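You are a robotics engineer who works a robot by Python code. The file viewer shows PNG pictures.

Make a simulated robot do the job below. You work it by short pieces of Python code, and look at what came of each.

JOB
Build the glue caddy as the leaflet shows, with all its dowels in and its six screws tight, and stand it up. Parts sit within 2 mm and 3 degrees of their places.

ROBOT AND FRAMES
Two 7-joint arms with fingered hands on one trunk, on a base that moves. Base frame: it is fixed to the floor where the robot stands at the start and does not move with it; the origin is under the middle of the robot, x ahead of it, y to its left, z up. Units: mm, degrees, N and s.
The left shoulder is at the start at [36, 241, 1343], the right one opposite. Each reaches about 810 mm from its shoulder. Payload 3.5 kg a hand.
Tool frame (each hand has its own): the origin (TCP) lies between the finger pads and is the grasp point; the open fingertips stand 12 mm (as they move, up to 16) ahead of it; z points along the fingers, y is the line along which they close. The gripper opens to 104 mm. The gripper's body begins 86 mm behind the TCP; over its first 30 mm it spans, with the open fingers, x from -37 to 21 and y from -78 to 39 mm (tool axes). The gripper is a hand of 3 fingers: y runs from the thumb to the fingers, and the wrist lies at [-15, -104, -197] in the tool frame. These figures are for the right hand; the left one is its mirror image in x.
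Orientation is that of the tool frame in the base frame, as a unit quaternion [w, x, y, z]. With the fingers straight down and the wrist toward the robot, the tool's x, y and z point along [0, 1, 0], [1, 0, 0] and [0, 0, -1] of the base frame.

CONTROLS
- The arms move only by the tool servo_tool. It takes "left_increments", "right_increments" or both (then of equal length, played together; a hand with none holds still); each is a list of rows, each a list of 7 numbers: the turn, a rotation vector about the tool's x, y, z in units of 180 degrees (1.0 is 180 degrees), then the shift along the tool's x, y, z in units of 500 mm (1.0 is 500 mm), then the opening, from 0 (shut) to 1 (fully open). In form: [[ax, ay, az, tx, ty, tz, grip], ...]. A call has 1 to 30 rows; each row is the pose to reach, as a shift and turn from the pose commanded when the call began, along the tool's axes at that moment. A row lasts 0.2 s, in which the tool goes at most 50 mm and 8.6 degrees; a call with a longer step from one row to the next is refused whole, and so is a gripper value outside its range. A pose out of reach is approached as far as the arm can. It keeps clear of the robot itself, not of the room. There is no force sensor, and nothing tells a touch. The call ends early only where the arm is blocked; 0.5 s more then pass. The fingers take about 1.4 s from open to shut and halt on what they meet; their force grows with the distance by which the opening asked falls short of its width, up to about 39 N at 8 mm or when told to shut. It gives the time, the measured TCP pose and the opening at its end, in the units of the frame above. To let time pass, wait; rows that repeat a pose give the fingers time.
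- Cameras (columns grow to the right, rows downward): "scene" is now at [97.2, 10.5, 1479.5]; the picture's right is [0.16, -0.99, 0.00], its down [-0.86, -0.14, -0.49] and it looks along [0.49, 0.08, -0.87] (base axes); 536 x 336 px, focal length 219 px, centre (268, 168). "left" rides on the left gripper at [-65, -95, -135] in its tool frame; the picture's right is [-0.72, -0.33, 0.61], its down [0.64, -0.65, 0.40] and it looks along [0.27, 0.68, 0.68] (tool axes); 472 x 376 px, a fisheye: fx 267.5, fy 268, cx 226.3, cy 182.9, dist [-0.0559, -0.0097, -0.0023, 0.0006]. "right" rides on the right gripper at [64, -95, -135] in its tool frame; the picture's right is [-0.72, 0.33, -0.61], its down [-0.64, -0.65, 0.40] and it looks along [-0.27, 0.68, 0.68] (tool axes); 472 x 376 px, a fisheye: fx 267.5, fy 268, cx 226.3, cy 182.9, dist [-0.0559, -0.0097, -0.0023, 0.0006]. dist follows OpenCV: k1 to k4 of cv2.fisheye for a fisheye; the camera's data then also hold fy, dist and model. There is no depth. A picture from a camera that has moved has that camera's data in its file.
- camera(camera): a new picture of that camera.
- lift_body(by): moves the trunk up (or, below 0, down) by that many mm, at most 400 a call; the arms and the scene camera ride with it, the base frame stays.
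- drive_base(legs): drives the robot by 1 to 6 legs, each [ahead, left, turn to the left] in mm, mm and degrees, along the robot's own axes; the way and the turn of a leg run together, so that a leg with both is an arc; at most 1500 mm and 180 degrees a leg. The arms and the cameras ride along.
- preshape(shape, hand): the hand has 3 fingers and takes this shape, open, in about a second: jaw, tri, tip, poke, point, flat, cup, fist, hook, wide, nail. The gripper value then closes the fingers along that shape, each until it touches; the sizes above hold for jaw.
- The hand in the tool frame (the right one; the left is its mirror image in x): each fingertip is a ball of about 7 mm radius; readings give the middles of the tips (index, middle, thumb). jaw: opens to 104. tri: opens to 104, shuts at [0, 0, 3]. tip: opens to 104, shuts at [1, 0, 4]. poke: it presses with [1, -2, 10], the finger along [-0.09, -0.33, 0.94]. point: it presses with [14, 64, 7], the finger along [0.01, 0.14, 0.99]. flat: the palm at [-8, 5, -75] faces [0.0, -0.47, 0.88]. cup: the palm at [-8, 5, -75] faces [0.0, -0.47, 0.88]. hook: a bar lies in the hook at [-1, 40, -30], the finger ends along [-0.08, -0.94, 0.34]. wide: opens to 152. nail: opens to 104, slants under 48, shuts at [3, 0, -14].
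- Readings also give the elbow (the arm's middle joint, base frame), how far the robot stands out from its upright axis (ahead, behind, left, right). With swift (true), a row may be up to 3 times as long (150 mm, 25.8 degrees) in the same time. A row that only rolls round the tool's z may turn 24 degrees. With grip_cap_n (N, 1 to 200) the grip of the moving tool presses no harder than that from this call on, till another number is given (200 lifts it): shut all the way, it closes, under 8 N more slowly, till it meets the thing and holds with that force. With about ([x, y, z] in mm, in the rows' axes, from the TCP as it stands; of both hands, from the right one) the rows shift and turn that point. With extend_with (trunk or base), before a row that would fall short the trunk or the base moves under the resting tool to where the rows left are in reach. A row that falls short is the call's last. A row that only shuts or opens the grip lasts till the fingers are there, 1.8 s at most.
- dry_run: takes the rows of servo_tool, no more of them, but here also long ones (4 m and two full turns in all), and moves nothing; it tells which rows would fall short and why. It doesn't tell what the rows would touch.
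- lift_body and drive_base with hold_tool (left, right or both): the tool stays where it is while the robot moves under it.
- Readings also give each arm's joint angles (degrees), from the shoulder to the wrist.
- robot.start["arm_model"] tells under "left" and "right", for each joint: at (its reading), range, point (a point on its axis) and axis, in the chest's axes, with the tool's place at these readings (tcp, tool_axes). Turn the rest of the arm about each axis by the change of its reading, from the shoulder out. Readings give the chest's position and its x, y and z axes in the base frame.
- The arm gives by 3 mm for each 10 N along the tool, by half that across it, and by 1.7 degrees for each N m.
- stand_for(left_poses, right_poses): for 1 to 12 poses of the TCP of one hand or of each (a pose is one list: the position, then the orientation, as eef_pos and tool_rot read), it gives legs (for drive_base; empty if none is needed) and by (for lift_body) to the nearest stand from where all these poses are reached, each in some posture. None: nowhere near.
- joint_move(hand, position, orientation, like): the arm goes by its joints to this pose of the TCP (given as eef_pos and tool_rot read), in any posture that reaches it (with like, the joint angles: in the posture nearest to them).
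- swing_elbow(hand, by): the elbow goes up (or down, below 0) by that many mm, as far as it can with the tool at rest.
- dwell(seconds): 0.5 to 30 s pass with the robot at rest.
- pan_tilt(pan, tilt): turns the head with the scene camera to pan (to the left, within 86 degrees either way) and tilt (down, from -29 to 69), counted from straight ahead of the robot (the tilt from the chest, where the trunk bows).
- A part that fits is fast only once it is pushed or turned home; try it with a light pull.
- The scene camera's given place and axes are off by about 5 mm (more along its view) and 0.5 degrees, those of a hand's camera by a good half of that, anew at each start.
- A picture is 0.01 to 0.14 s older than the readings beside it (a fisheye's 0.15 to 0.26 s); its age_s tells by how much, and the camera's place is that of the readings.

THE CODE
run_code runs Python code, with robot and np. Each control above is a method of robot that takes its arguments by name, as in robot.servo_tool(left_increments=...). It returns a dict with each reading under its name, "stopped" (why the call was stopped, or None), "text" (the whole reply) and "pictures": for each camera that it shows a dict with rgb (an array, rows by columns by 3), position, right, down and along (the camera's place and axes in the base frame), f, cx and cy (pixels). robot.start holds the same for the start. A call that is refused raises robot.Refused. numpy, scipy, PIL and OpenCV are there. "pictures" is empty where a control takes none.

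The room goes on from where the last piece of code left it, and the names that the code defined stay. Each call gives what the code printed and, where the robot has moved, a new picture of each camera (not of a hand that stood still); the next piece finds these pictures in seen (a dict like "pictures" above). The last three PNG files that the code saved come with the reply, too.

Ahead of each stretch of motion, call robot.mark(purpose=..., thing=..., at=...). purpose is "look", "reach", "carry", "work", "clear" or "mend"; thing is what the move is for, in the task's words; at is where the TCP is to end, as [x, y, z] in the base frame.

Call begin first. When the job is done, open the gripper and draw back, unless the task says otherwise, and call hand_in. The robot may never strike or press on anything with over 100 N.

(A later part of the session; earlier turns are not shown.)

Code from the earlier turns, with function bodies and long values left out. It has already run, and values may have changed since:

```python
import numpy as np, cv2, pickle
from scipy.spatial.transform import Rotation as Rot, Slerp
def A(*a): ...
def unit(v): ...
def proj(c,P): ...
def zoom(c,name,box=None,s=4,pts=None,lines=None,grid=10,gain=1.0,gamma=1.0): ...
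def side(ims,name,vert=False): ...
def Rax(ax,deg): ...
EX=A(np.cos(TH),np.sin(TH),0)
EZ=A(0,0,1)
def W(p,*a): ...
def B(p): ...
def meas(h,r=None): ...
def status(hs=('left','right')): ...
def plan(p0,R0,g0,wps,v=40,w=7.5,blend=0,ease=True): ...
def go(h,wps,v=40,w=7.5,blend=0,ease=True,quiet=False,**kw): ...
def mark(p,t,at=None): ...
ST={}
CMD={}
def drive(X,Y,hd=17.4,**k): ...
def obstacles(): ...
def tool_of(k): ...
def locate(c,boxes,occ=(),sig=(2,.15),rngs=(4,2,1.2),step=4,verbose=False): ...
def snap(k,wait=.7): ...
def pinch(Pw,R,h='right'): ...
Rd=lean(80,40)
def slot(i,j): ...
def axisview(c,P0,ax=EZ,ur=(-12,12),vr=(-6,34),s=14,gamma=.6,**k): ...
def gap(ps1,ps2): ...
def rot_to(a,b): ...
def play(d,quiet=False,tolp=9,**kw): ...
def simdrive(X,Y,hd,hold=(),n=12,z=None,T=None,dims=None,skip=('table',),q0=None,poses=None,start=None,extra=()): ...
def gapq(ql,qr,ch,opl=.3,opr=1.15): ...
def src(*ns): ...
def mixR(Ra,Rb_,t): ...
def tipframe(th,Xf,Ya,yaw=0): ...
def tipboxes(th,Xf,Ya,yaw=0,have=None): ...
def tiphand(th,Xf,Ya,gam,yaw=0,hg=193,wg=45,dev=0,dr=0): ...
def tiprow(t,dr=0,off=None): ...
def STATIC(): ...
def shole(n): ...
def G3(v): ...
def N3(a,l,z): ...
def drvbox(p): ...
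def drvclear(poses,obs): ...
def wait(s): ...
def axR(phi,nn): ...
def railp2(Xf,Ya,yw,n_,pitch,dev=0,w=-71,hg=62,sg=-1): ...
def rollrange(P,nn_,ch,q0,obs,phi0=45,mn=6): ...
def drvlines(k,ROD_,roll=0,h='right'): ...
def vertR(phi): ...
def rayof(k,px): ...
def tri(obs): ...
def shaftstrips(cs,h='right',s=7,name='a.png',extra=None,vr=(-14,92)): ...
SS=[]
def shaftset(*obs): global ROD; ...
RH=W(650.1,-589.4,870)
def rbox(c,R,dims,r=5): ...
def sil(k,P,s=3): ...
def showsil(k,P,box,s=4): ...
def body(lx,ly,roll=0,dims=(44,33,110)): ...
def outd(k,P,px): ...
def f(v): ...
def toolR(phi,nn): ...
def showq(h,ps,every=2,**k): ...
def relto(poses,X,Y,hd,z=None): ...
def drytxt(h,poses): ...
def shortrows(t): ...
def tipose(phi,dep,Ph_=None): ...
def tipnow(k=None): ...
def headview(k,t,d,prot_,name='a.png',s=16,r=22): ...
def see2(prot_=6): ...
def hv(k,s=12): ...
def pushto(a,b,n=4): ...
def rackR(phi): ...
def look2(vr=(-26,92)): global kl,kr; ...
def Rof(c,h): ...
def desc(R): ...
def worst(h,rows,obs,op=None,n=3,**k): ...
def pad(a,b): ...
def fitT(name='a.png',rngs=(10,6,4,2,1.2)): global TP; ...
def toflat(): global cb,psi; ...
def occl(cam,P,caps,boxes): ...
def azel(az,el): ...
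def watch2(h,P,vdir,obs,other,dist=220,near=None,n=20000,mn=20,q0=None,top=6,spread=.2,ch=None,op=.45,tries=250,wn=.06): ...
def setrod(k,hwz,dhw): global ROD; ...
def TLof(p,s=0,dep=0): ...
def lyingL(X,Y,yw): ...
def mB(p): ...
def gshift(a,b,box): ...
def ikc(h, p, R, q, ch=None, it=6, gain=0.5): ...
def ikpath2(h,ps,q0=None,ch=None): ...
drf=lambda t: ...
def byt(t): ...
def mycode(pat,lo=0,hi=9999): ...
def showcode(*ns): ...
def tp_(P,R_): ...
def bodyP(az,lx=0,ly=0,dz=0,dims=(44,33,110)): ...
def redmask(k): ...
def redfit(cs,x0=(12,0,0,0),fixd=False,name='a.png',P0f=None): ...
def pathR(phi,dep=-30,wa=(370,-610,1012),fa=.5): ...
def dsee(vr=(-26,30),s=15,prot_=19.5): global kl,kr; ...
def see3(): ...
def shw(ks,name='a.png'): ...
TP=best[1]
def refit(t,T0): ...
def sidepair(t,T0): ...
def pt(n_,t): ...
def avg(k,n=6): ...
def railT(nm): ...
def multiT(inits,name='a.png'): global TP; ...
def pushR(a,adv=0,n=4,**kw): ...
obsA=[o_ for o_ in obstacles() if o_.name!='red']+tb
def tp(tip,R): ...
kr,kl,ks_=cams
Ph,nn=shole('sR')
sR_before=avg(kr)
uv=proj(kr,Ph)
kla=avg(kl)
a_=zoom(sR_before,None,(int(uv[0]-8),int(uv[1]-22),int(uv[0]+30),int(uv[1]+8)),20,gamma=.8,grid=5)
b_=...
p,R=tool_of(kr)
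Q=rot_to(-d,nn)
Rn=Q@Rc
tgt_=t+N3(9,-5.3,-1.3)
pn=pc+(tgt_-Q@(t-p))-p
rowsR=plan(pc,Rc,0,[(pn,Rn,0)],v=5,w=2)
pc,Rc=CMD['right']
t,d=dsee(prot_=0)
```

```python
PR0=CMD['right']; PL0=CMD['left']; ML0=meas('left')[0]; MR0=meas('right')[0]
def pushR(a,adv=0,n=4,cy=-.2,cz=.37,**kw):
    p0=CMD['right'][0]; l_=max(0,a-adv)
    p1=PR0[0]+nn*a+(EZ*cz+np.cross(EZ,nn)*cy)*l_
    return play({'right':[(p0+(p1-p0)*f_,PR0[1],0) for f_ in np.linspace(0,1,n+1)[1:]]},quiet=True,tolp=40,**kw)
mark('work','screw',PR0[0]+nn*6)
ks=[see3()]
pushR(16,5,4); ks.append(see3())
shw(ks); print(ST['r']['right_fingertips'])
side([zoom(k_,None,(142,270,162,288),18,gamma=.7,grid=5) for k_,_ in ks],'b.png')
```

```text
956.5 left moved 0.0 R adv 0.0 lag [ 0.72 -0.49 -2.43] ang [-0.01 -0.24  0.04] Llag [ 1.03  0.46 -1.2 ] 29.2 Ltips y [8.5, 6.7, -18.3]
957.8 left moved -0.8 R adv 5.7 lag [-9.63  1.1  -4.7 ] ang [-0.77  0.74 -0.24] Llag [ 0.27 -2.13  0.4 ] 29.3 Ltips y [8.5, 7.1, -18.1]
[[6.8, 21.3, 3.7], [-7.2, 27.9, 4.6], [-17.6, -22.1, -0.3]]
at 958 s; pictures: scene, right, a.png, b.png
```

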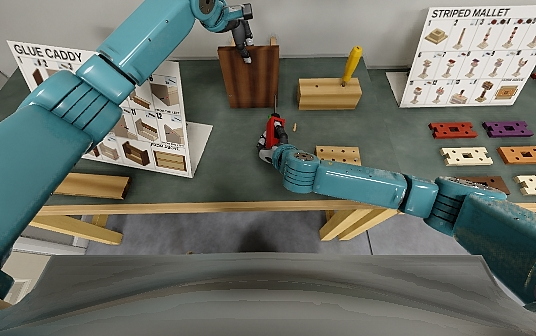

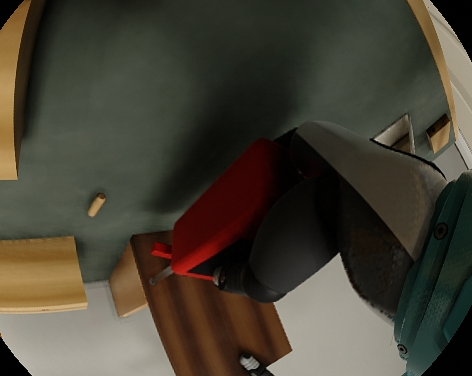

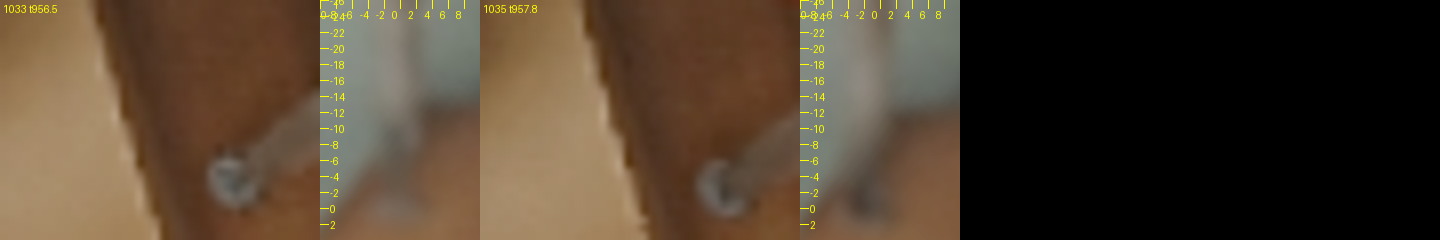

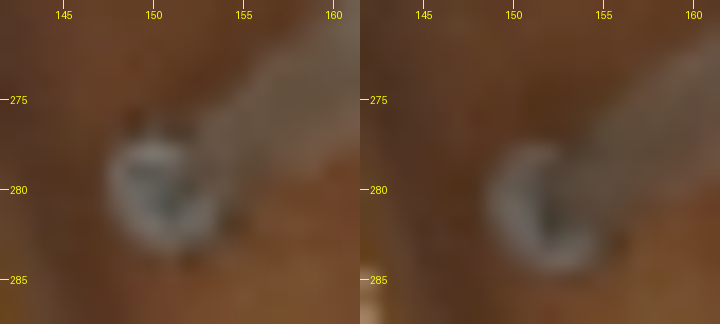

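```python
ks=[ks[-1]]
pushR(24,6,3,cy=-.1); ks.append(see3()); print(ST['r']['right_fingertips'])
wait(.6); ks.append(see3())
shw(ks); print(ST['r']['right_fingertips'])
side([zoom(k_,None,(142,270,162,288),18,gamma=.7,grid=5) for k_,_ in ks],'b.png')
```

```text
958.9 left moved -1.0 R adv 5.3 lag [-17.95   1.73  -6.49] ang [-1.5   1.21 -0.24] Llag [ 0.07 -1.76  0.9 ] 29.9 Ltips y [8.9, 8.1, -16.8]
[[6.2, 21.8, 2.6], [-8.2, 28.4, 3.9], [-17.6, -22.1, -0.3]]
959.5 left moved -1.3 R adv 5.5 lag [-17.81   2.21  -6.39] ang [-1.4   1.23 -0.36] Llag [-0.26 -2.5   0.6 ] 29.9 Ltips y [8.9, 8.1, -16.8]
[[6.2, 21.8, 2.6], [-8.2, 28.4, 3.9], [-17.6, -22.1, -0.3]]
at 960 s; pictures: scene, a.png, b.png
```

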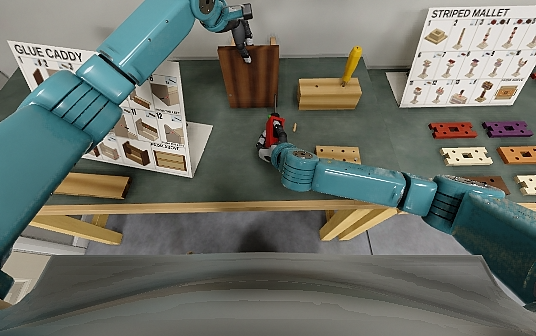

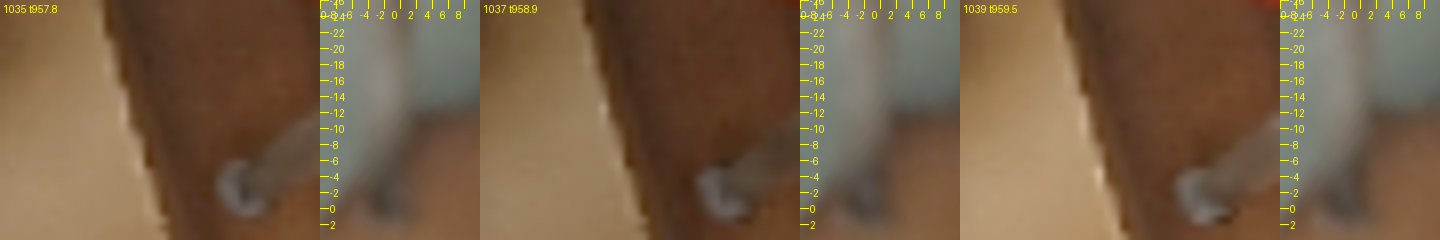

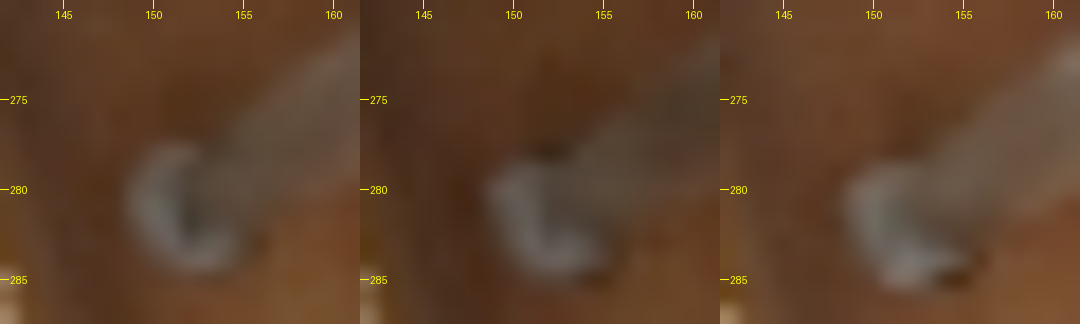

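```python
pc,Rc=CMD['right']; pa=PR0[0]+nn*3
VO=tool_of(kr)[0]-MR0
ROD=(A([-19.5,-5.5,145.8]),unit(A([.13,.03,-.99])))
Rv=rackR(-10); ph=RH+EZ*10-Rv@ROD[0]-VO
w1=(pa-nn*22+EZ*6,Rc,0)
w2=(W(490,-490,935),mixR(Rc,Rv,.25),0)
w3=(ph+EZ*22+W(-45,0,0)-W(0,0,0),mixR(Rc,Rv,.88),0)
rows=[(pc+(pa-pc)*f_,Rc,0) for f_ in (.4,.75,1)]+plan(pa,Rc,0,[w1,w2,w3,(ph,Rv,0)],v=30,w=6,blend=14)
tb=tipboxes(90,TP['Xf'],TP['Ya'],TP['yw']); obsA=[o_ for o_ in obstacles() if o_.name!='red']+tb
print(len(rows),worst('right',rows,obsA,op=.33,n=4),drvclear(rows[5:],obsA),shortrows(drytxt('right',rows)),gap([CMD['left']+(0,)]*len(rows),rows))
print(worst('right',rows+[(ph-EZ*74,Rv,0)],obsA,op=.6,n=4),ikpath2('right',rows)[-1][0].round())
for r_ in rows[::2]: print(B(r_[0]+r_[1]@ROD[0]).round(),end=' ')
```

```text
Traceback (most recent call last):
  File "code537", line 10, in <module>
    print(len(rows),worst('right',rows,obsA,op=.33,n=4),drvclear(rows[5:],obsA),shortrows(drytxt('right',rows)),gap([CMD['left']+(0,)]*len(rows),rows))
                                                                                          ~~~~~~^^^^^^^^^^^^^^
  File "code322", line 7, in drytxt
    t=robot.dry_run(**{h+'_increments':torows(h,poses)})['text'].split('\n')[0]; return t
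      ~~~~~~~~~~~~~^^^^^^^^^^^^^^^^^^^^^^^^^^^^^^^^^^^^^
Refused: the rows must be a list of 1 to 30 entries
at 960 s; pictures: none, as the robot has not moved
```

```python
def dry(h,rows):
    n_=len(rows); idx=sorted(set(np.linspace(0,n_-1,min(n_,30)).round().astype(int)))
    return shortrows(drytxt(h,[rows[i] for i in idx]))
print(len(rows),worst('right',rows,obsA,op=.33,n=4),drvclear(rows[5:],obsA),dry('right',rows),gap([CMD['left']+(0,)]*len(rows),rows))
print(worst('right',rows+[(ph-EZ*74,Rv,0)],obsA,op=.6,n=4),ikpath2('right',rows)[-1][0].round())
for r_ in rows[::2]: print(B(r_[0]+r_[1]@ROD[0]).round(),end=' ')
print(np.degrees(Rot.from_matrix(Rv@Rc.T).magnitude()))
```

```text
32 (np.float64(0.1), 18, [(16, 'fing', 'table'), (25, 'cam', 'block'), (47, 'palm', 'table'), (53, 'fing', 'side')]) [(4, 'rack'), (21, 'side'), (33, 'yellow'), (34, 'railR')] ok (78, 19, 'cam', 'palm')
(np.float64(0.1), 18, [(10, 'fing', 'table'), (25, 'cam', 'block'), (29, 'palm', 'yellow'), (36, 'fing', 'yellow')]) [ 84.  24. -70.  70.  48. -70.  56.]
[ 642. -457.  863.] [ 630. -456.  859.] [ 610. -467.  870.] [ 616. -498.  881.] [ 619. -526.  891.] [ 619. -552.  898.] [ 621. -575.  897.] [ 622. -595.  895.] [ 621. -610.  893.] [ 620. -621.  891.] [ 618. -627.  891.] [ 617. -630.  892.] [ 617. -629.  895.] [ 618. -625.  901.] [ 632. -611.  892.] [ 648. -594.  880.] 154.4460639291298
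at 960 s; pictures: scene
```

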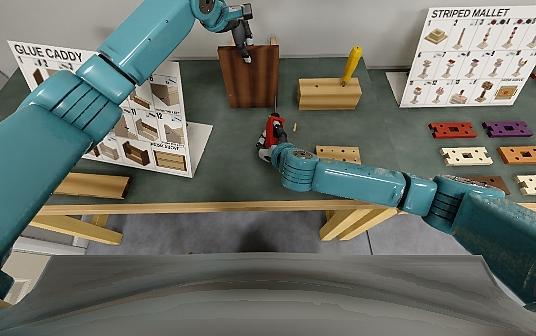

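```python
def tippath(p0,R0,wps,T=None,g=0,**kw):
    T=ROD[0] if T is None else T
    return [(p_-R_@T,R_,g_) for p_,R_,g_ in plan(p0+R0@T,R0,g,wps,**kw)]
t0=pa+Rc@ROD[0]
wps=[(t0-nn*22+EZ*5,Rc,0),(W(592,-490,900),mixR(Rc,Rv,.25),0),(W(605,-555,918),mixR(Rc,Rv,.7),0),(RH-VO+EZ*26-EX*6,Rv,0),(RH-VO+EZ*10,Rv,0)]
rows=[(pc+(pa-pc)*f_,Rc,0) for f_ in (.4,.75,1)]+tippath(pa,Rc,wps,v=25,w=6.5,blend=10)
print(len(rows),worst('right',rows,obsA,op=.33,n=4),drvclear(rows[5:-3],obsA),dry('right',rows),gap([CMD['left']+(0,)]*len(rows),rows),max(np.linalg.norm(a_[0]-b_[0]) for a_,b_ in zip(rows,rows[1:])))
mark('carry','driver',ph-EZ*74)
play({'right':rows},grip_cap_n=26)
t,d=look2(); print(ST['r']['right_fingertips'])
```

```text
31 (np.float64(0.1), 10, [(16, 'fing', 'table'), (25, 'cam', 'block'), (47, 'palm', 'table'), (56, 'fing', 'side')]) [(20, 'side'), (24, 'rack'), (38, 'railR'), (49, 'table')] ok (6, 20, 'cam', 'palm') 18.670744112280385
right bench [ 651.59 -592.99 1026.1 ] off [-0.4  -1.27  0.8 ] ang [ 0.09 -0.18  0.23] open 31.8 q [65.5, 10.0, -29.0, 71.1, 18.3, -84.4, 34.7] elbow [ 307. -707. 1095.]
t 966.5 robot bench [ -22.02 -423.07] head 16.4 chest z 1228.3 stopped None
[ 649.86 -592.04  879.39] [ -0.49   0.34 100.  ]
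[[7.4, 20.8, 2.4], [-9.5, 27.8, 4.2], [-19.3, -23.2, -1.0]]
at 967 s; pictures: scene, right, a.png
```

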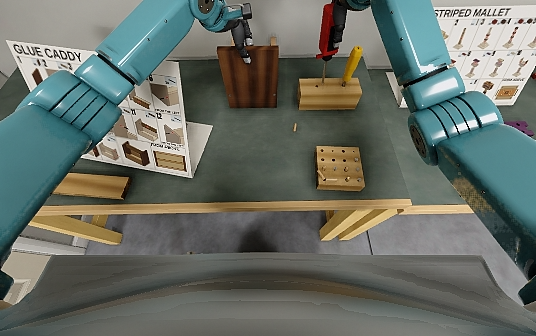

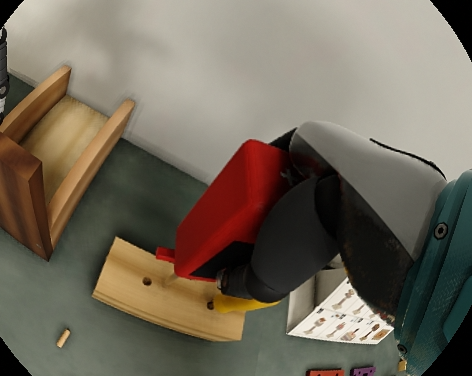

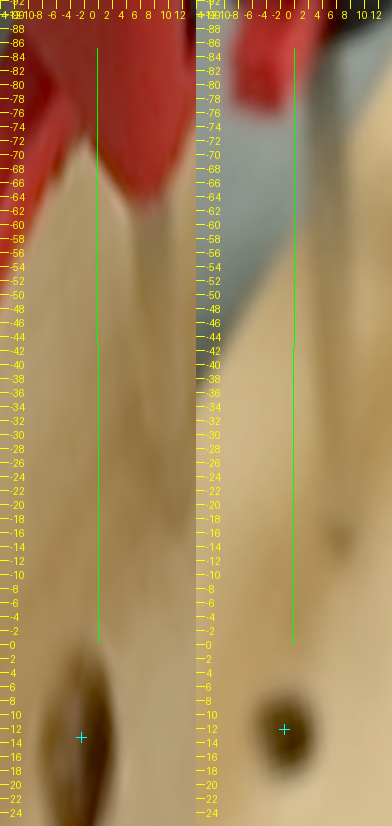

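```python
kr=avg(kr); kl=avg(kl)
t,d=shaftstrips([kr,kl],vr=(-26,92),extra=[RH],name='b.png')
t,d=shaftset((11.8,6.2,None),(6.8,3.8,12)); print(B(t),B(t+d*100)-B(t))
t,d=shaftstrips([kr,kl],vr=(-36,80),extra=[RH],s=8); print(gapq.__doc__, B(kr['position']),B(kl['position']))
```

```text
ROD [-33.7  -3.4 146.6] [ 0.21  0.01 -0.98]
[ 649.52 -606.22  876.86] [-0.76  9.03 99.59]
None [ 561.54 -528.61 1164.33] [ 548.7  -399.36 1132.8 ]
at 967 s; pictures: b.png, a.png
```

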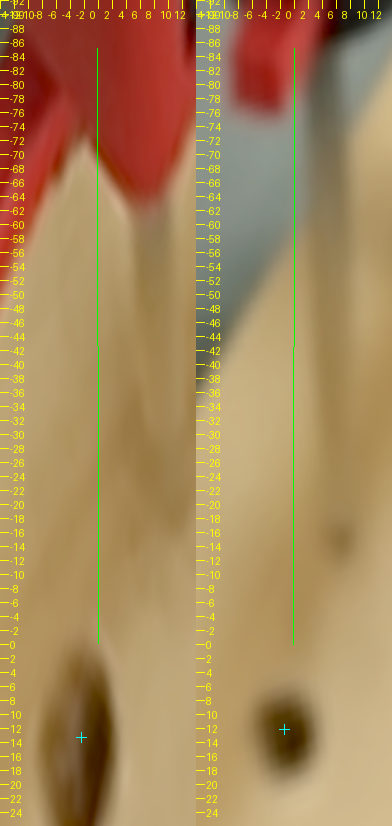

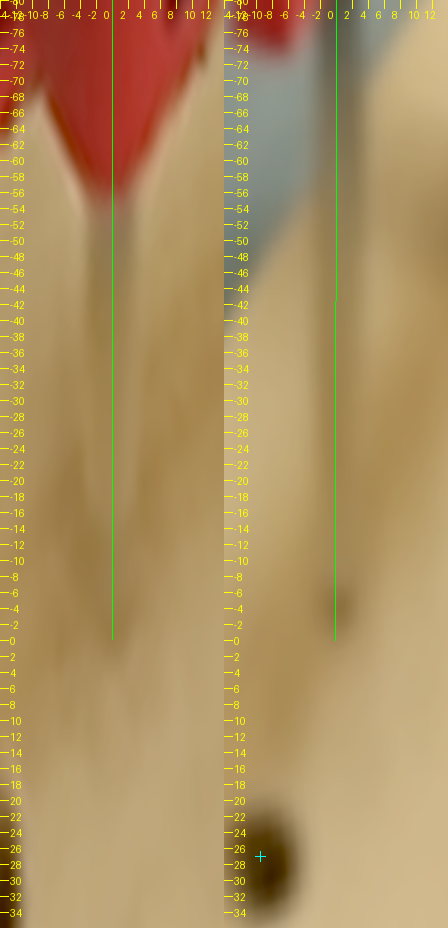

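```python
ks_=locate(snap('scene'),STATIC(),sig=(4,.5),rngs=(7,4,2,1.2)); ks_=avg(ks_)
t,d=shaftstrips([kr,kl,ks_],vr=(-36,100),extra=[RH],s=7)
print([(B(u).round(2)) for c_,u in SS[:3]])
uv=proj(ks_,RH); zoom(ks_,'b.png',(int(uv[0]-30),int(uv[1]-80),int(uv[0]+50),int(uv[1]+20)),9,pts=[RH,t],gamma=.8)
```

```text
[array([-0.51, -0.85,  0.07]), array([-0.88, -0.47,  0.04]), array([-0.23, -0.97,  0.09])]
at 967 s; pictures: a.png, b.png
```

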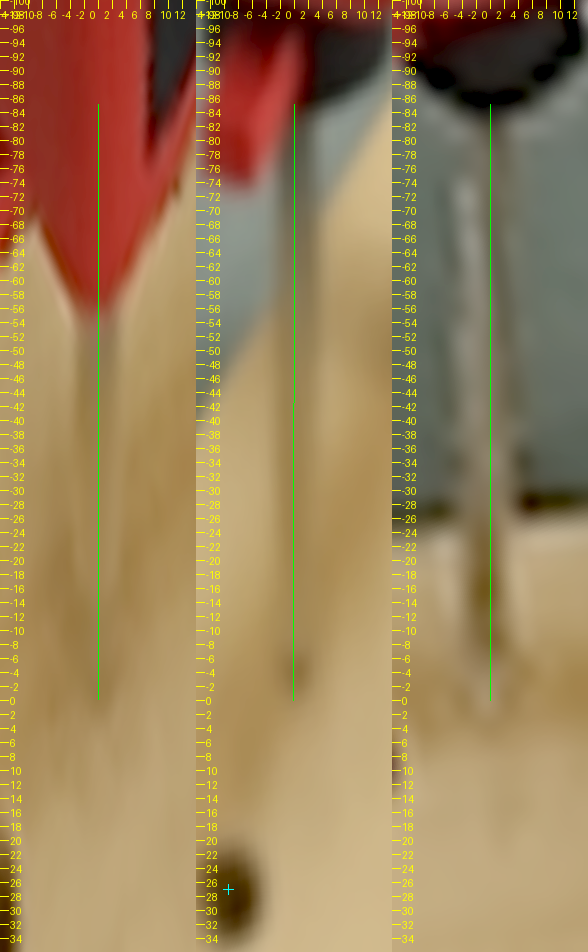

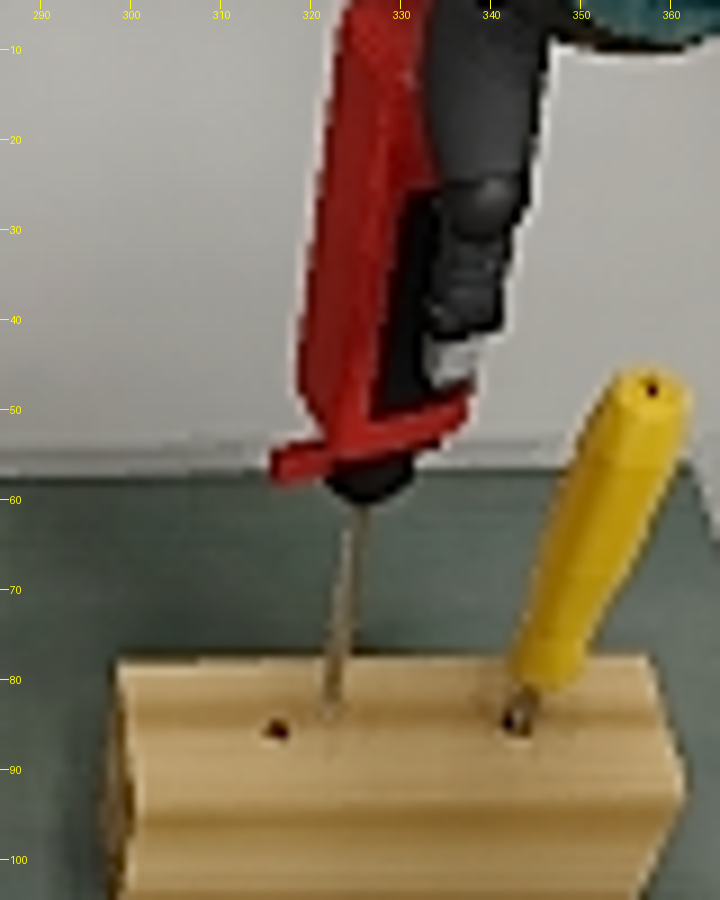

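```python
p,R=tool_of(kr); pc,Rc=CMD['right']; Q=rot_to(d,EZ); Rn=Q@Rc
pn=pc+(RH+EZ*5-Q@(t-p))-p
rows=plan(pc,Rc,0,[(pn,Rn,0)],v=8,w=2); ext=[(pn-EZ*70,Rn,0)]
print(B(pn)-B(pc),worst('right',rows+ext,[o_ for o_ in obsA if o_.name!='table'],op=.6,n=4),dry('right',rows+ext),gap([CMD['left']+(0,)]*(len(rows)+1),rows+ext))
play({'right':rows})
t,d=look2((-20,92))
```

```text
[ 1.71  3.23 -1.14] (np.float64(0.1), 31, [(25, 'palm', 'yellow'), (34, 'fing', 'yellow'), (53, 'thumb', 'yellow'), (91, 'thumb', 'rack')]) ok (89, 0, 'cam', 'cam')
right bench [ 653.26 -589.32 1023.3 ] off [-0.45 -0.84 -0.85] ang [-0.06 -0.22 -0.17] open 31.6 q [64.6, 9.9, -26.3, 70.5, 20.8, -82.7, 35.3] elbow [ 302. -714. 1093.]
t 967.8 robot bench [ -22.02 -423.07] head 16.4 chest z 1228.3 stopped None
[ 650.82 -588.96  874.03] [ -0.36   0.63 100.  ]
at 968 s; pictures: scene, right, a.png
```

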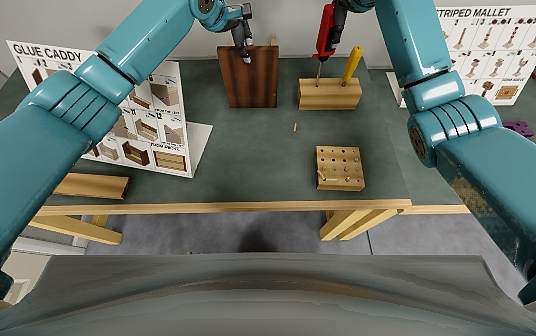

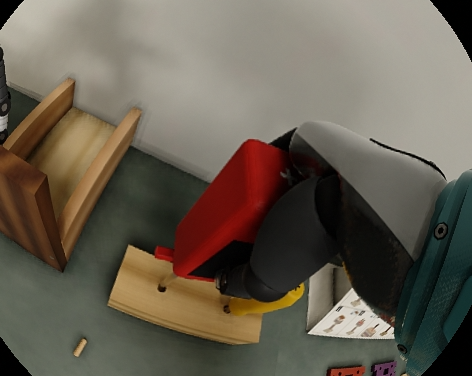

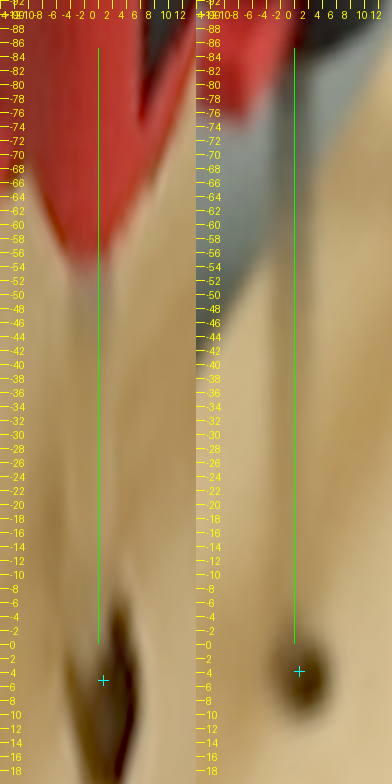

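```python
p0,R0=CMD['right']; cor=W(-.8,-1.8,0)-W(0,0,0)
play({'right':plan(p0,R0,0,[(p0+cor-EZ*4,R0,0),(p0+cor-EZ*38,R0,0)],v=10,ease=False)},quiet=True); off=meas('right')[0]-CMD['right'][0]; print(off)
if off[2]<4:
    go('right',[(p0+cor-EZ*67.5,R0,0)],v=14)
t,d=look2((50,110)); print(ST['r']['right_fingertips'])
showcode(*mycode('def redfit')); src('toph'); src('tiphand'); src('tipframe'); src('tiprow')
```

```text
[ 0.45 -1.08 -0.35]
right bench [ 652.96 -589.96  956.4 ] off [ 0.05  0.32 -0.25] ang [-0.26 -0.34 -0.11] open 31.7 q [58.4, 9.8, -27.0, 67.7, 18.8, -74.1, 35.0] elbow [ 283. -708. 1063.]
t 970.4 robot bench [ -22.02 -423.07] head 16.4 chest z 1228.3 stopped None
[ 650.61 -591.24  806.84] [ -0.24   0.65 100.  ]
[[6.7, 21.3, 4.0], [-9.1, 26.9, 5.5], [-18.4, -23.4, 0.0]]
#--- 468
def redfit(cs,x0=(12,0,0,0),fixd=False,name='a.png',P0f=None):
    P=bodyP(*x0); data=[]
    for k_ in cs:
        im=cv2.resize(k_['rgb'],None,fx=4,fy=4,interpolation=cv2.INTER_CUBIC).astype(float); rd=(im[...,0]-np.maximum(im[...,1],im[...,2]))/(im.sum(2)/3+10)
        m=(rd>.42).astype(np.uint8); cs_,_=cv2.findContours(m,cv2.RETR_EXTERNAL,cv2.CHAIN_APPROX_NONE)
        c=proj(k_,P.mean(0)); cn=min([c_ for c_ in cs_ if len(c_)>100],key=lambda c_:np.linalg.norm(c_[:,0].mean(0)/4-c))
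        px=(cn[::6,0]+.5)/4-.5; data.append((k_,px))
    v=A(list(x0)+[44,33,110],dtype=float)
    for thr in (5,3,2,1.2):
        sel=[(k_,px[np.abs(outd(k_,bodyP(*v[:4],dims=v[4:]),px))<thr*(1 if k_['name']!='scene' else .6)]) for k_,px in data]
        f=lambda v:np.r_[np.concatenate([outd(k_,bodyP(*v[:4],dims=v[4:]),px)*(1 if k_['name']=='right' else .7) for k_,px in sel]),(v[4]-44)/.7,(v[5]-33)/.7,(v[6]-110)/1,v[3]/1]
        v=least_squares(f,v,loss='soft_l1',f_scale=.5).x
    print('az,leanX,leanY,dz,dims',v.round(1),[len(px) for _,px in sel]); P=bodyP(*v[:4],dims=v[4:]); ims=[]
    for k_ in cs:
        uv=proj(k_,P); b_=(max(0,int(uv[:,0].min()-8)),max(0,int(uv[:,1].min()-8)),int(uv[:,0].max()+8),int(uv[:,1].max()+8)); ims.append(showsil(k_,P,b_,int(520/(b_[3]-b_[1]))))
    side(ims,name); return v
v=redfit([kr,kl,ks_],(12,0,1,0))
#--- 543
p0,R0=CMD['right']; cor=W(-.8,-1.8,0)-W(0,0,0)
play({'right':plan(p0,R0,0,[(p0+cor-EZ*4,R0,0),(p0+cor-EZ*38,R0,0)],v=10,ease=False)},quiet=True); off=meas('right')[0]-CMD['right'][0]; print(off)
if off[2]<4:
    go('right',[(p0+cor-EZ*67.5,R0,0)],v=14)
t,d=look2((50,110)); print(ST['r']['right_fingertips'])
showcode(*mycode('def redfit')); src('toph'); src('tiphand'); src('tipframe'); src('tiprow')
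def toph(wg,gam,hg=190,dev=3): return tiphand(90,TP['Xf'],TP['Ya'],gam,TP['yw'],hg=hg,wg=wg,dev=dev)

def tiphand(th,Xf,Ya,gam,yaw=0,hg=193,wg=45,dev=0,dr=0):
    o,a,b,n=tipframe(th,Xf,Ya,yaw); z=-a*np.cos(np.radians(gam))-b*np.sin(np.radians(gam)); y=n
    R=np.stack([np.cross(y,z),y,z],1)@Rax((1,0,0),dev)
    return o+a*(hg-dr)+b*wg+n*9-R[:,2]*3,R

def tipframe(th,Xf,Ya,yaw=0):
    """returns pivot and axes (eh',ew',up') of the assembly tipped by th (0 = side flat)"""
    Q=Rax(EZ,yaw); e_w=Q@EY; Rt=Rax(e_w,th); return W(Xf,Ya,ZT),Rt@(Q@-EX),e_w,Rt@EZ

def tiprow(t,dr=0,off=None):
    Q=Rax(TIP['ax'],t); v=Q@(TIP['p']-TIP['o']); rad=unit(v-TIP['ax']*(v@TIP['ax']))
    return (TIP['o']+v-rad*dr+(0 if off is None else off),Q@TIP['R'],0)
at 971 s; pictures: scene, right, a.png
```

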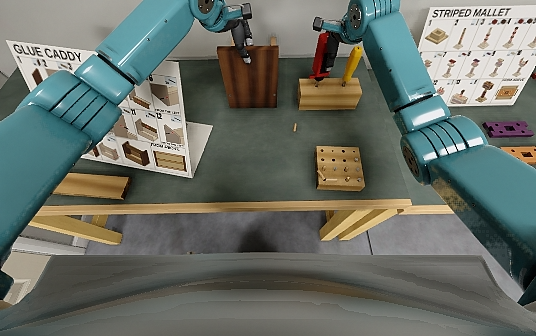

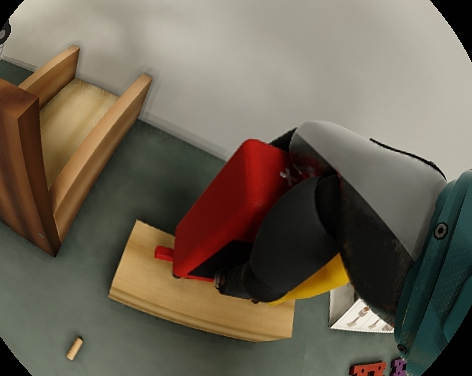

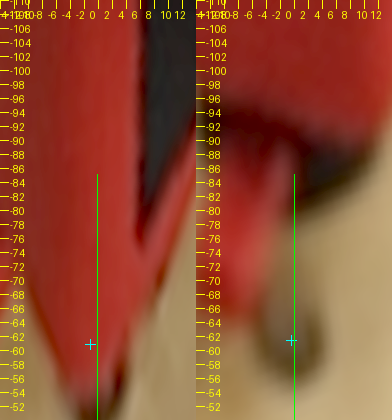

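```python
p0,R0=CMD['right']; pl,Rl=CMD['left']
print(desc(Rd),[B(slot(i,j)).round() for i,j in ((1,2),(0,2),(1,0))],desc(R0),desc(Rl))
dB=W(-50,2,0)-W(0,0,0)
pa=pinch(slot(1,2)+EZ*110,Rd)-dB
wR=[(p0+EZ*98,R0,.66),(W(540,-625,1040),mixR(R0,Rd,.45),.66),(pa,Rd,.66)]
rowsR=[(p0,R0,g_) for g_ in (.42,.56,.66)]+plan(p0,R0,.66,wR,blend=12,v=32,w=7)
Rl2=Rax(EZ,14)@Rl; p2=pl+W(-116,-44,1)-W(0,0,0)
rowsL=[(pl,Rl,0)]*5+plan(pl,Rl,0,[(p2,Rl2,0)],v=10,w=2)
print(len(rowsR),len(rowsL)); rowsL,rowsR=pad(rowsL,rowsR)
obsA=[o_ for o_ in obstacles() if o_.name!='red']
print(worst('right',rowsR,obsA+tb),worst('left',rowsL,obsA,op=.15),gap(rowsL,rowsR),dry('left',rowsL),dry('right',rowsR))
print(ikpath2('right',rowsR)[-1][0].round(),ikpath2('left',rowsL)[-1][0].round())
```

```text
y az 80 el 0 | z az -10 tilt 40 [array([ 367., -640.,  836.]), array([ 337., -638.,  836.]), array([ 371., -580.,  836.])] y az -10 el 0 | z az 78 tilt 13 y az -7 el -1 | z az -99 tilt 15
23 20
(np.float64(0.1), 11, [(26, 'palm', 'yellow'), (33, 'fing', 'yellow'), (50, 'thumb', 'yellow')]) (np.float64(0.1), 25, [(59, 'fore', 'leaf'), (80, 'palm', 'leaf'), (83, 'wrist', 'leaf')]) (96, 4, 'cam', 'cam') ok ok
[ 33.  67. -46. 133.  44. -42. -30.] [ 80.  21. -80.  98.  41. -79.  89.]
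at 971 s; pictures: scene
```

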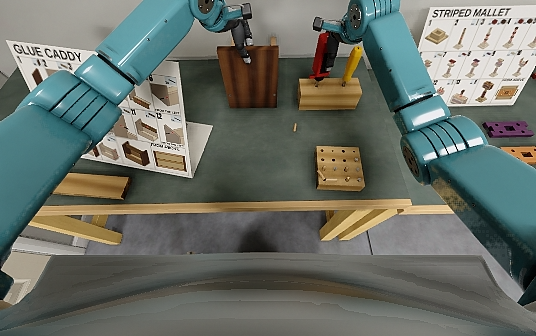

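```python
mark('carry','caddy',p2)
play({'left':rowsL,'right':rowsR},grip_cap_n=200)
cams=multiT([dict(th=90,Xf=TP['Xf']-116,Ya=TP['Ya']-43,yw=8)],name='a.png'); kr,kl,ks_=cams
print(ST['r']['left_fingertips'])
```

```text
left bench [ 531.47 -424.87  985.8 ] off [ 3.91  2.13 -2.3 ] ang [ 0.03  0.03 -0.21] open 7.6 q [64.1, 14.9, -58.9, 97.5, 27.9, -88.7, 74.1] elbow [ 302. -133. 1080.]
right bench [ 416.3  -641.55  948.6 ] off [ 0.55 -0.67  0.25] ang [ 0.08 -0.09 -0.29] open 68.0 q [22.1, 62.4, -33.3, 133.3, 46.6, -46.6, -36.9] elbow [  94. -930. 1085.]
t 977.2 robot bench [ -22.02 -423.07] head 16.4 chest z 1228.7 stopped None
0.77 {'th': 89.8, 'Xf': 518.0, 'Ya': -425.6, 'yw': 5.4}
[[-4.8, 7.6, 2.0], [12.1, 9.2, 1.8], [1.8, -17.4, 3.0]]
at 977 s; pictures: scene, right, left, a.png
```

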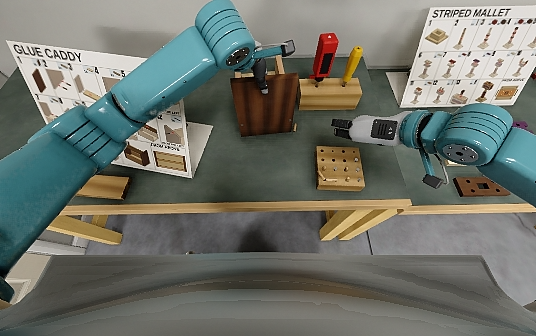

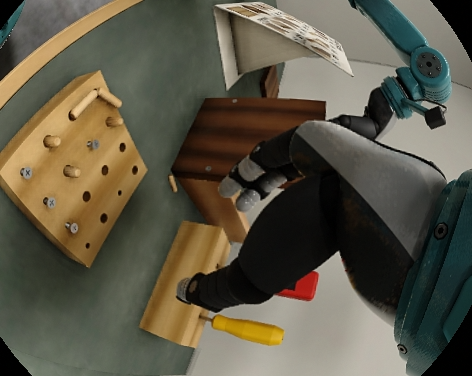

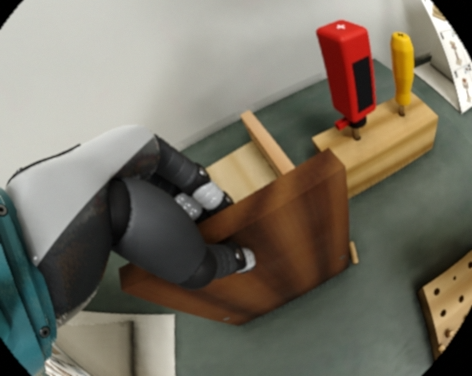

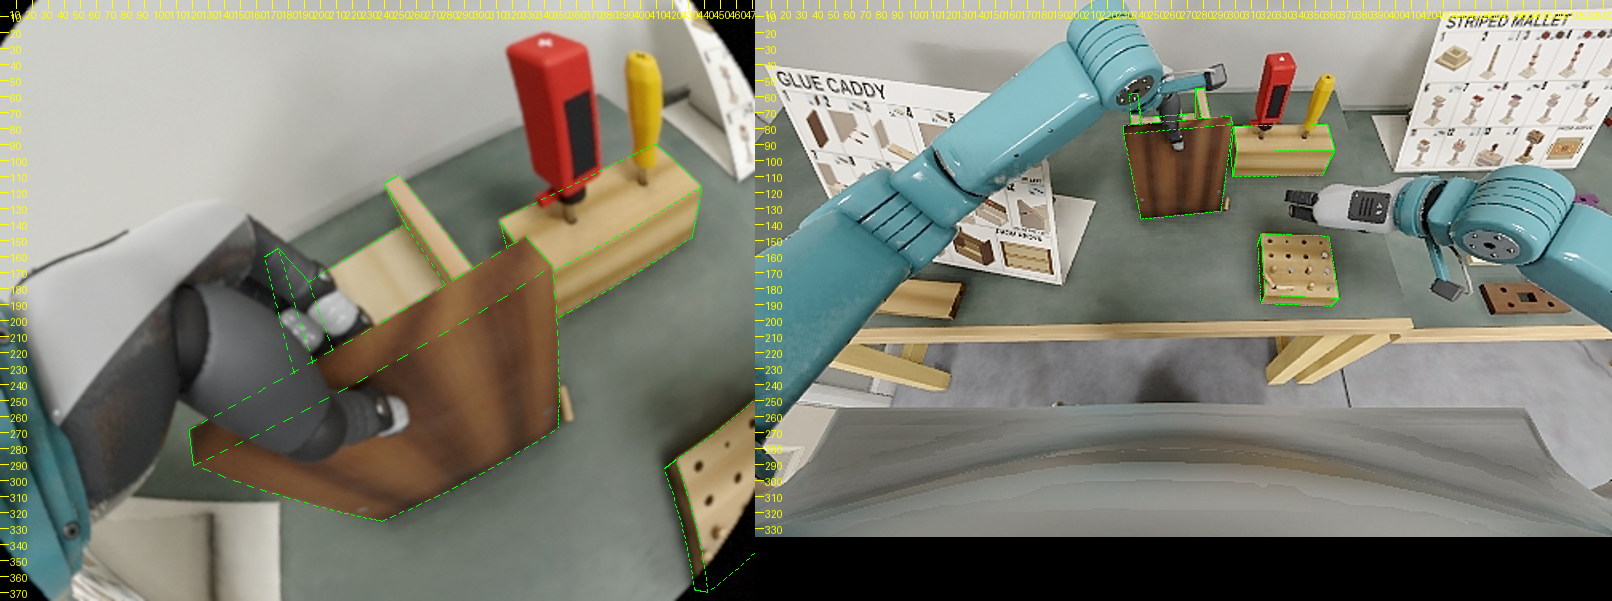

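```python
print(simdrive(-78,-421,17,skip=('red',)))
mark('carry','caddy',CMD['left'][0]-EX*56)
drive(-78,-421,17)
cams=multiT([dict(th=90,Xf=TP['Xf']-56,Ya=TP['Ya']+6,yw=5)],name=None); cams=fitT(name=None,rngs=(4,2,1.2)); kr,kl,ks_=cams; status()
```

```text
left (111, 'palm', 'leaf', 0.0) part (999,) ik 0 margin 999 end [ 475. -417.  986.]
right (97, 'thumb', 'block', 0.0) part (999,) ik 0 margin 999 end [ 362. -635.  947.]
97
left bench [ 470.01 -417.66  987.8 ] off [0. 0. 0.] ang [0. 0. 0.] open 7.7 q [64.0, 14.9, -59.0, 97.9, 28.2, -88.9, 74.1] elbow [ 243. -132. 1082.]
right bench [ 362.58 -633.41  948.6 ] off [0. 0. 0.] ang [0. 0. 0.] open 68.0 q [22.1, 62.4, -33.3, 133.3, 46.6, -46.6, -36.8] elbow [  43. -923. 1084.]
t 978.5 robot bench [ -77.72 -422.91] head 17.1 chest z 1228.4 stopped None
0.78 {'th': 89.9, 'Xf': 456.8, 'Ya': -418.2, 'yw': 5.0}
0.78 {'th': 89.9, 'Xf': 456.7, 'Ya': -418.2, 'yw': 5.0}
TCP h,w,n [186.76   0.02  14.33] tips [[186.0, -5.2, 21.2], [181.8, 11.5, 23.1], [184.3, -0.2, -4.4]] y axis [-0.01  0.03  1.  ]
left bench [ 470.01 -417.66  987.8 ] off [0. 0. 0.] ang [0. 0. 0.] open 7.7 q [64.0, 14.9, -59.0, 97.9, 28.2, -88.9, 74.1] elbow [ 243. -132. 1082.]
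right bench [ 362.58 -633.41  948.6 ] off [0. 0. 0.] ang [0. 0. 0.] open 68.0 q [22.1, 62.4, -33.3, 133.3, 46.6, -46.6, -36.8] elbow [  43. -923. 1084.]
t 978.5 robot bench [ -77.72 -422.91] head 17.1 chest z 1228.4 stopped None
at 979 s; pictures: scene, right, left
```

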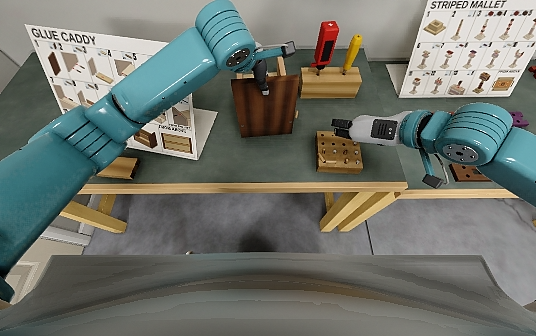

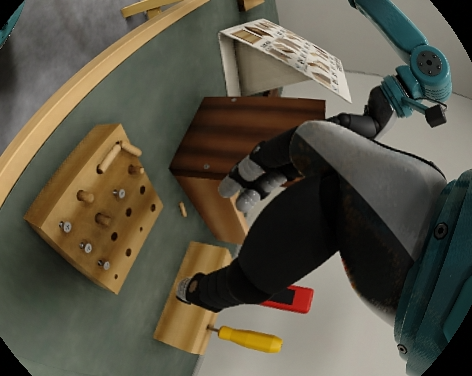

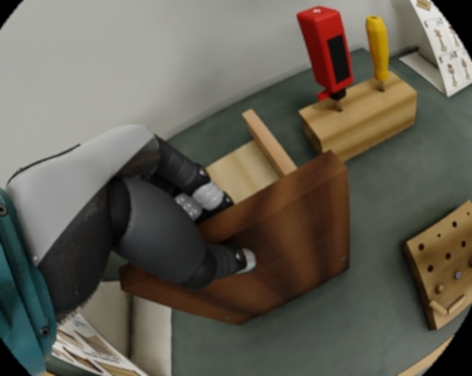

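```python
VOL=tool_of(kl)[0]-meas('left')[0]; tb=tipboxes(90,TP['Xf'],TP['Ya'],TP['yw']); obsA=[o_ for o_ in obstacles() if o_.name!='red']
pl,Rl=CMD['left']; Ph,nn=shole('sH'); ly=np.cross(EZ,nn)
for dev in (5,0,-5):
    ptp,Rtp=tiphand(90,TP['Xf'],TP['Ya'],63,TP['yw'],hg=191,wg=45,dev=dev); ptp=ptp-VOL
    psL=plan(pl,Rl,.4,[(pl-nn*4-Rl[:,2]*8+ly*8,mixR(Rl,Rtp,.1),.42),(ptp+EZ*6-ly*6,mixR(Rl,Rtp,.75),.42),(ptp,Rtp,.42)],blend=6,v=14,w=6)
    arc=[(tiphand(th,TP['Xf'],TP['Ya'],63,TP['yw'],hg=188,wg=45,dev=dev)[0]-VOL,tiphand(th,TP['Xf'],TP['Ya'],63,TP['yw'],dev=dev)[1],.15) for th in np.arange(85,-1,-5)]
    print(dev,len(psL),worst('left',psL,obsA+tb,n=5),worst('left',psL[-1:]+arc,obsA,op=.15),dry('left',psL+arc))
```

```text
5 11 (np.float64(0.0), 27, [(-2, 'thumb', 'side'), (7, 'fing', 'side'), (17, 'palm', 'side'), (22, 'palm', 'leaf'), (106, 'cam', 'side')]) (np.float64(0.1), 25, [(22, 'palm', 'leaf'), (25, 'thumb', 'table'), (34, 'fing', 'leaf')]) ok
0 11 (np.float64(0.0), 27, [(-2, 'thumb', 'side'), (4, 'fing', 'side'), (17, 'palm', 'side'), (29, 'palm', 'leaf'), (106, 'cam', 'side')]) (np.float64(0.1), 24, [(25, 'thumb', 'table'), (29, 'palm', 'leaf'), (34, 'palm', 'table')]) ok
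-5 11 (np.float64(0.1), 27, [(-2, 'thumb', 'side'), (2, 'fing', 'side'), (17, 'palm', 'side'), (36, 'palm', 'leaf'), (106, 'cam', 'side')]) (np.float64(0.1), 14, [(24, 'thumb', 'table'), (32, 'palm', 'table'), (36, 'palm', 'leaf')]) ok
at 979 s; pictures: scene
```

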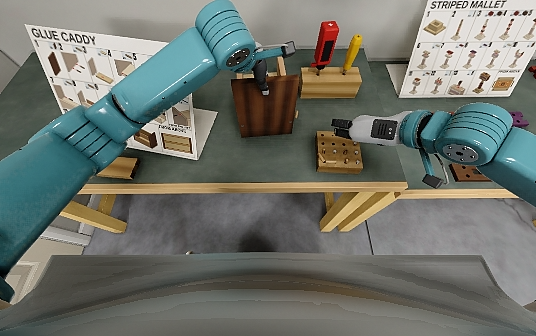

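```python
DEV=3
ptp,Rtp=tiphand(90,TP['Xf'],TP['Ya'],63,TP['yw'],hg=191,wg=45,dev=DEV); ptp=ptp-VOL
psL=[(pl-nn*1.5,Rl,.22),(pl-nn*4,Rl,.36)]+plan(pl-nn*4,Rl,.4,[(pl-nn*5-Rl[:,2]*8+ly*8,mixR(Rl,Rtp,.1),.45),(ptp+EZ*6-ly*6,mixR(Rl,Rtp,.75),.45),(ptp,Rtp,.42)],blend=6,v=14,w=6)
print(worst('left',psL[2:],obsA+tb,n=4))
mark('reach','caddy side',ptp)
play({'left':psL},grip_cap_n=200)
cams=fitT(name=None,rngs=(7,4,2,1.2)); kr,kl,ks_=cams
```

```text
(np.float64(0.0), 27, [(-1, 'thumb', 'side'), (6, 'fing', 'side'), (17, 'palm', 'side'), (25, 'palm', 'leaf')])
left bench [ 461.05 -371.68  991.6 ] off [-0.11 -1.07 -1.76] ang [ 0.18  0.21 -0.14] open 44.0 q [36.9, 35.0, -38.8, 104.6, 55.8, -37.9, 64.9] elbow [ 135.  -27. 1016.]
t 981.4 robot bench [ -77.94 -422.95] head 17.1 chest z 1228.5 stopped None
0.77 {'th': 90.0, 'Xf': 456.4, 'Ya': -417.7, 'yw': 5.1}
TCP h,w,n [191.4   47.57  10.06] tips [[194.9, 40.2, 39.2], [178.6, 47.7, 38.6], [190.4, 46.4, -19.9]] y axis [-0.02 -0.05  1.  ]
at 981 s; pictures: scene, left
```

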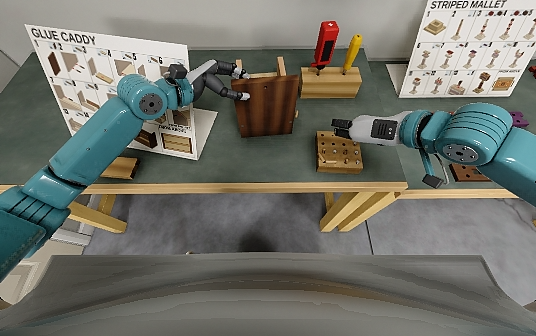

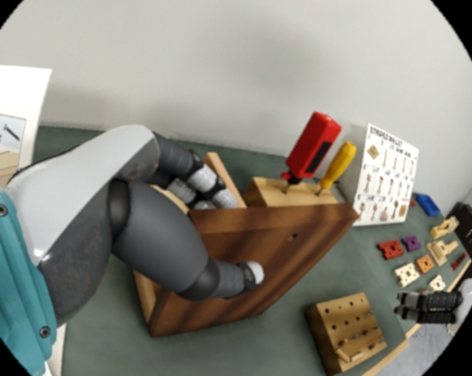

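```python
VOL=tool_of(kl)[0]-meas('left')[0]
pl,Rl=CMD['left']; pm=meas('left')[0]
mark('carry','caddy',tiphand(0,TP['Xf'],TP['Ya'],63,TP['yw'],hg=191,wg=45,dev=DEV)[0])
play({'left':[(pl+nn*1,Rl,.25),(pl+nn*3,Rl,0),(pl+nn*3,Rl,0)]},quiet=True,grip_cap_n=200); print(ST['r']['left_fingertips'])
o,a,b,n=tipframe(90,TP['Xf'],TP['Ya'],TP['yw'])
TIP=dict(p=meas('left')[0],R=CMD['left'][1],o=o-VOL,ax=b)
def tb_row(th,dr,lead=0):
    p_,R_,g_=tiprow(th-90,dr=dr); return (p_,Rax(TIP['ax'],-lead)@R_,0)
rows=[tb_row(90,4,1),tb_row(89,8,3),tb_row(86,8,5),tb_row(82,8,5),tb_row(78,7.5,5),tb_row(74,7,5),tb_row(70,6.5,5)]
play({'left':rows},tolp=15); print(ST['r']['left_fingertips'])
cams=multiT([dict(th=72),dict(th=80,Xf=TP['Xf']-30)],name=None); cams=fitT(rngs=(4,2,1.2)); kr,kl,ks_=cams
```

```text
[[-6.4, 17.8, 3.6], [11.3, 14.7, 4.2], [0.8, -18.6, 3.7]]
left bench [ 403.89 -378.18  979.6 ] off [ 4.12 -1.13  2.44] ang [-0.27 -0.14  0.39] open 8.5 q [16.6, 34.6, -34.3, 115.3, 33.7, -17.0, 55.6] elbow [ 55. -26. 976.]
t 984.4 robot bench [ -77.94 -422.95] head 17.1 chest z 1228.1 stopped None
[[-5.2, 14.2, 5.2], [10.1, 9.3, 3.1], [-7.0, -12.7, 1.9]]
0.48 {'th': 79.5, 'Xf': 439.7, 'Ya': -419.1, 'yw': 9.8}
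0.79 {'th': 87.1, 'Xf': 413.9, 'Ya': -423.3, 'yw': 13.8}
0.78 {'th': 87.1, 'Xf': 413.9, 'Ya': -423.4, 'yw': 13.8}
TCP h,w,n [180.28  47.98  10.25] tips [[187.5, 38.7, 21.1], [173.9, 47.4, 22.8], [180.7, 45.8, -4.2]] y axis [ 0.36 -0.18  0.92]
at 984 s; pictures: scene, left, a.png
```

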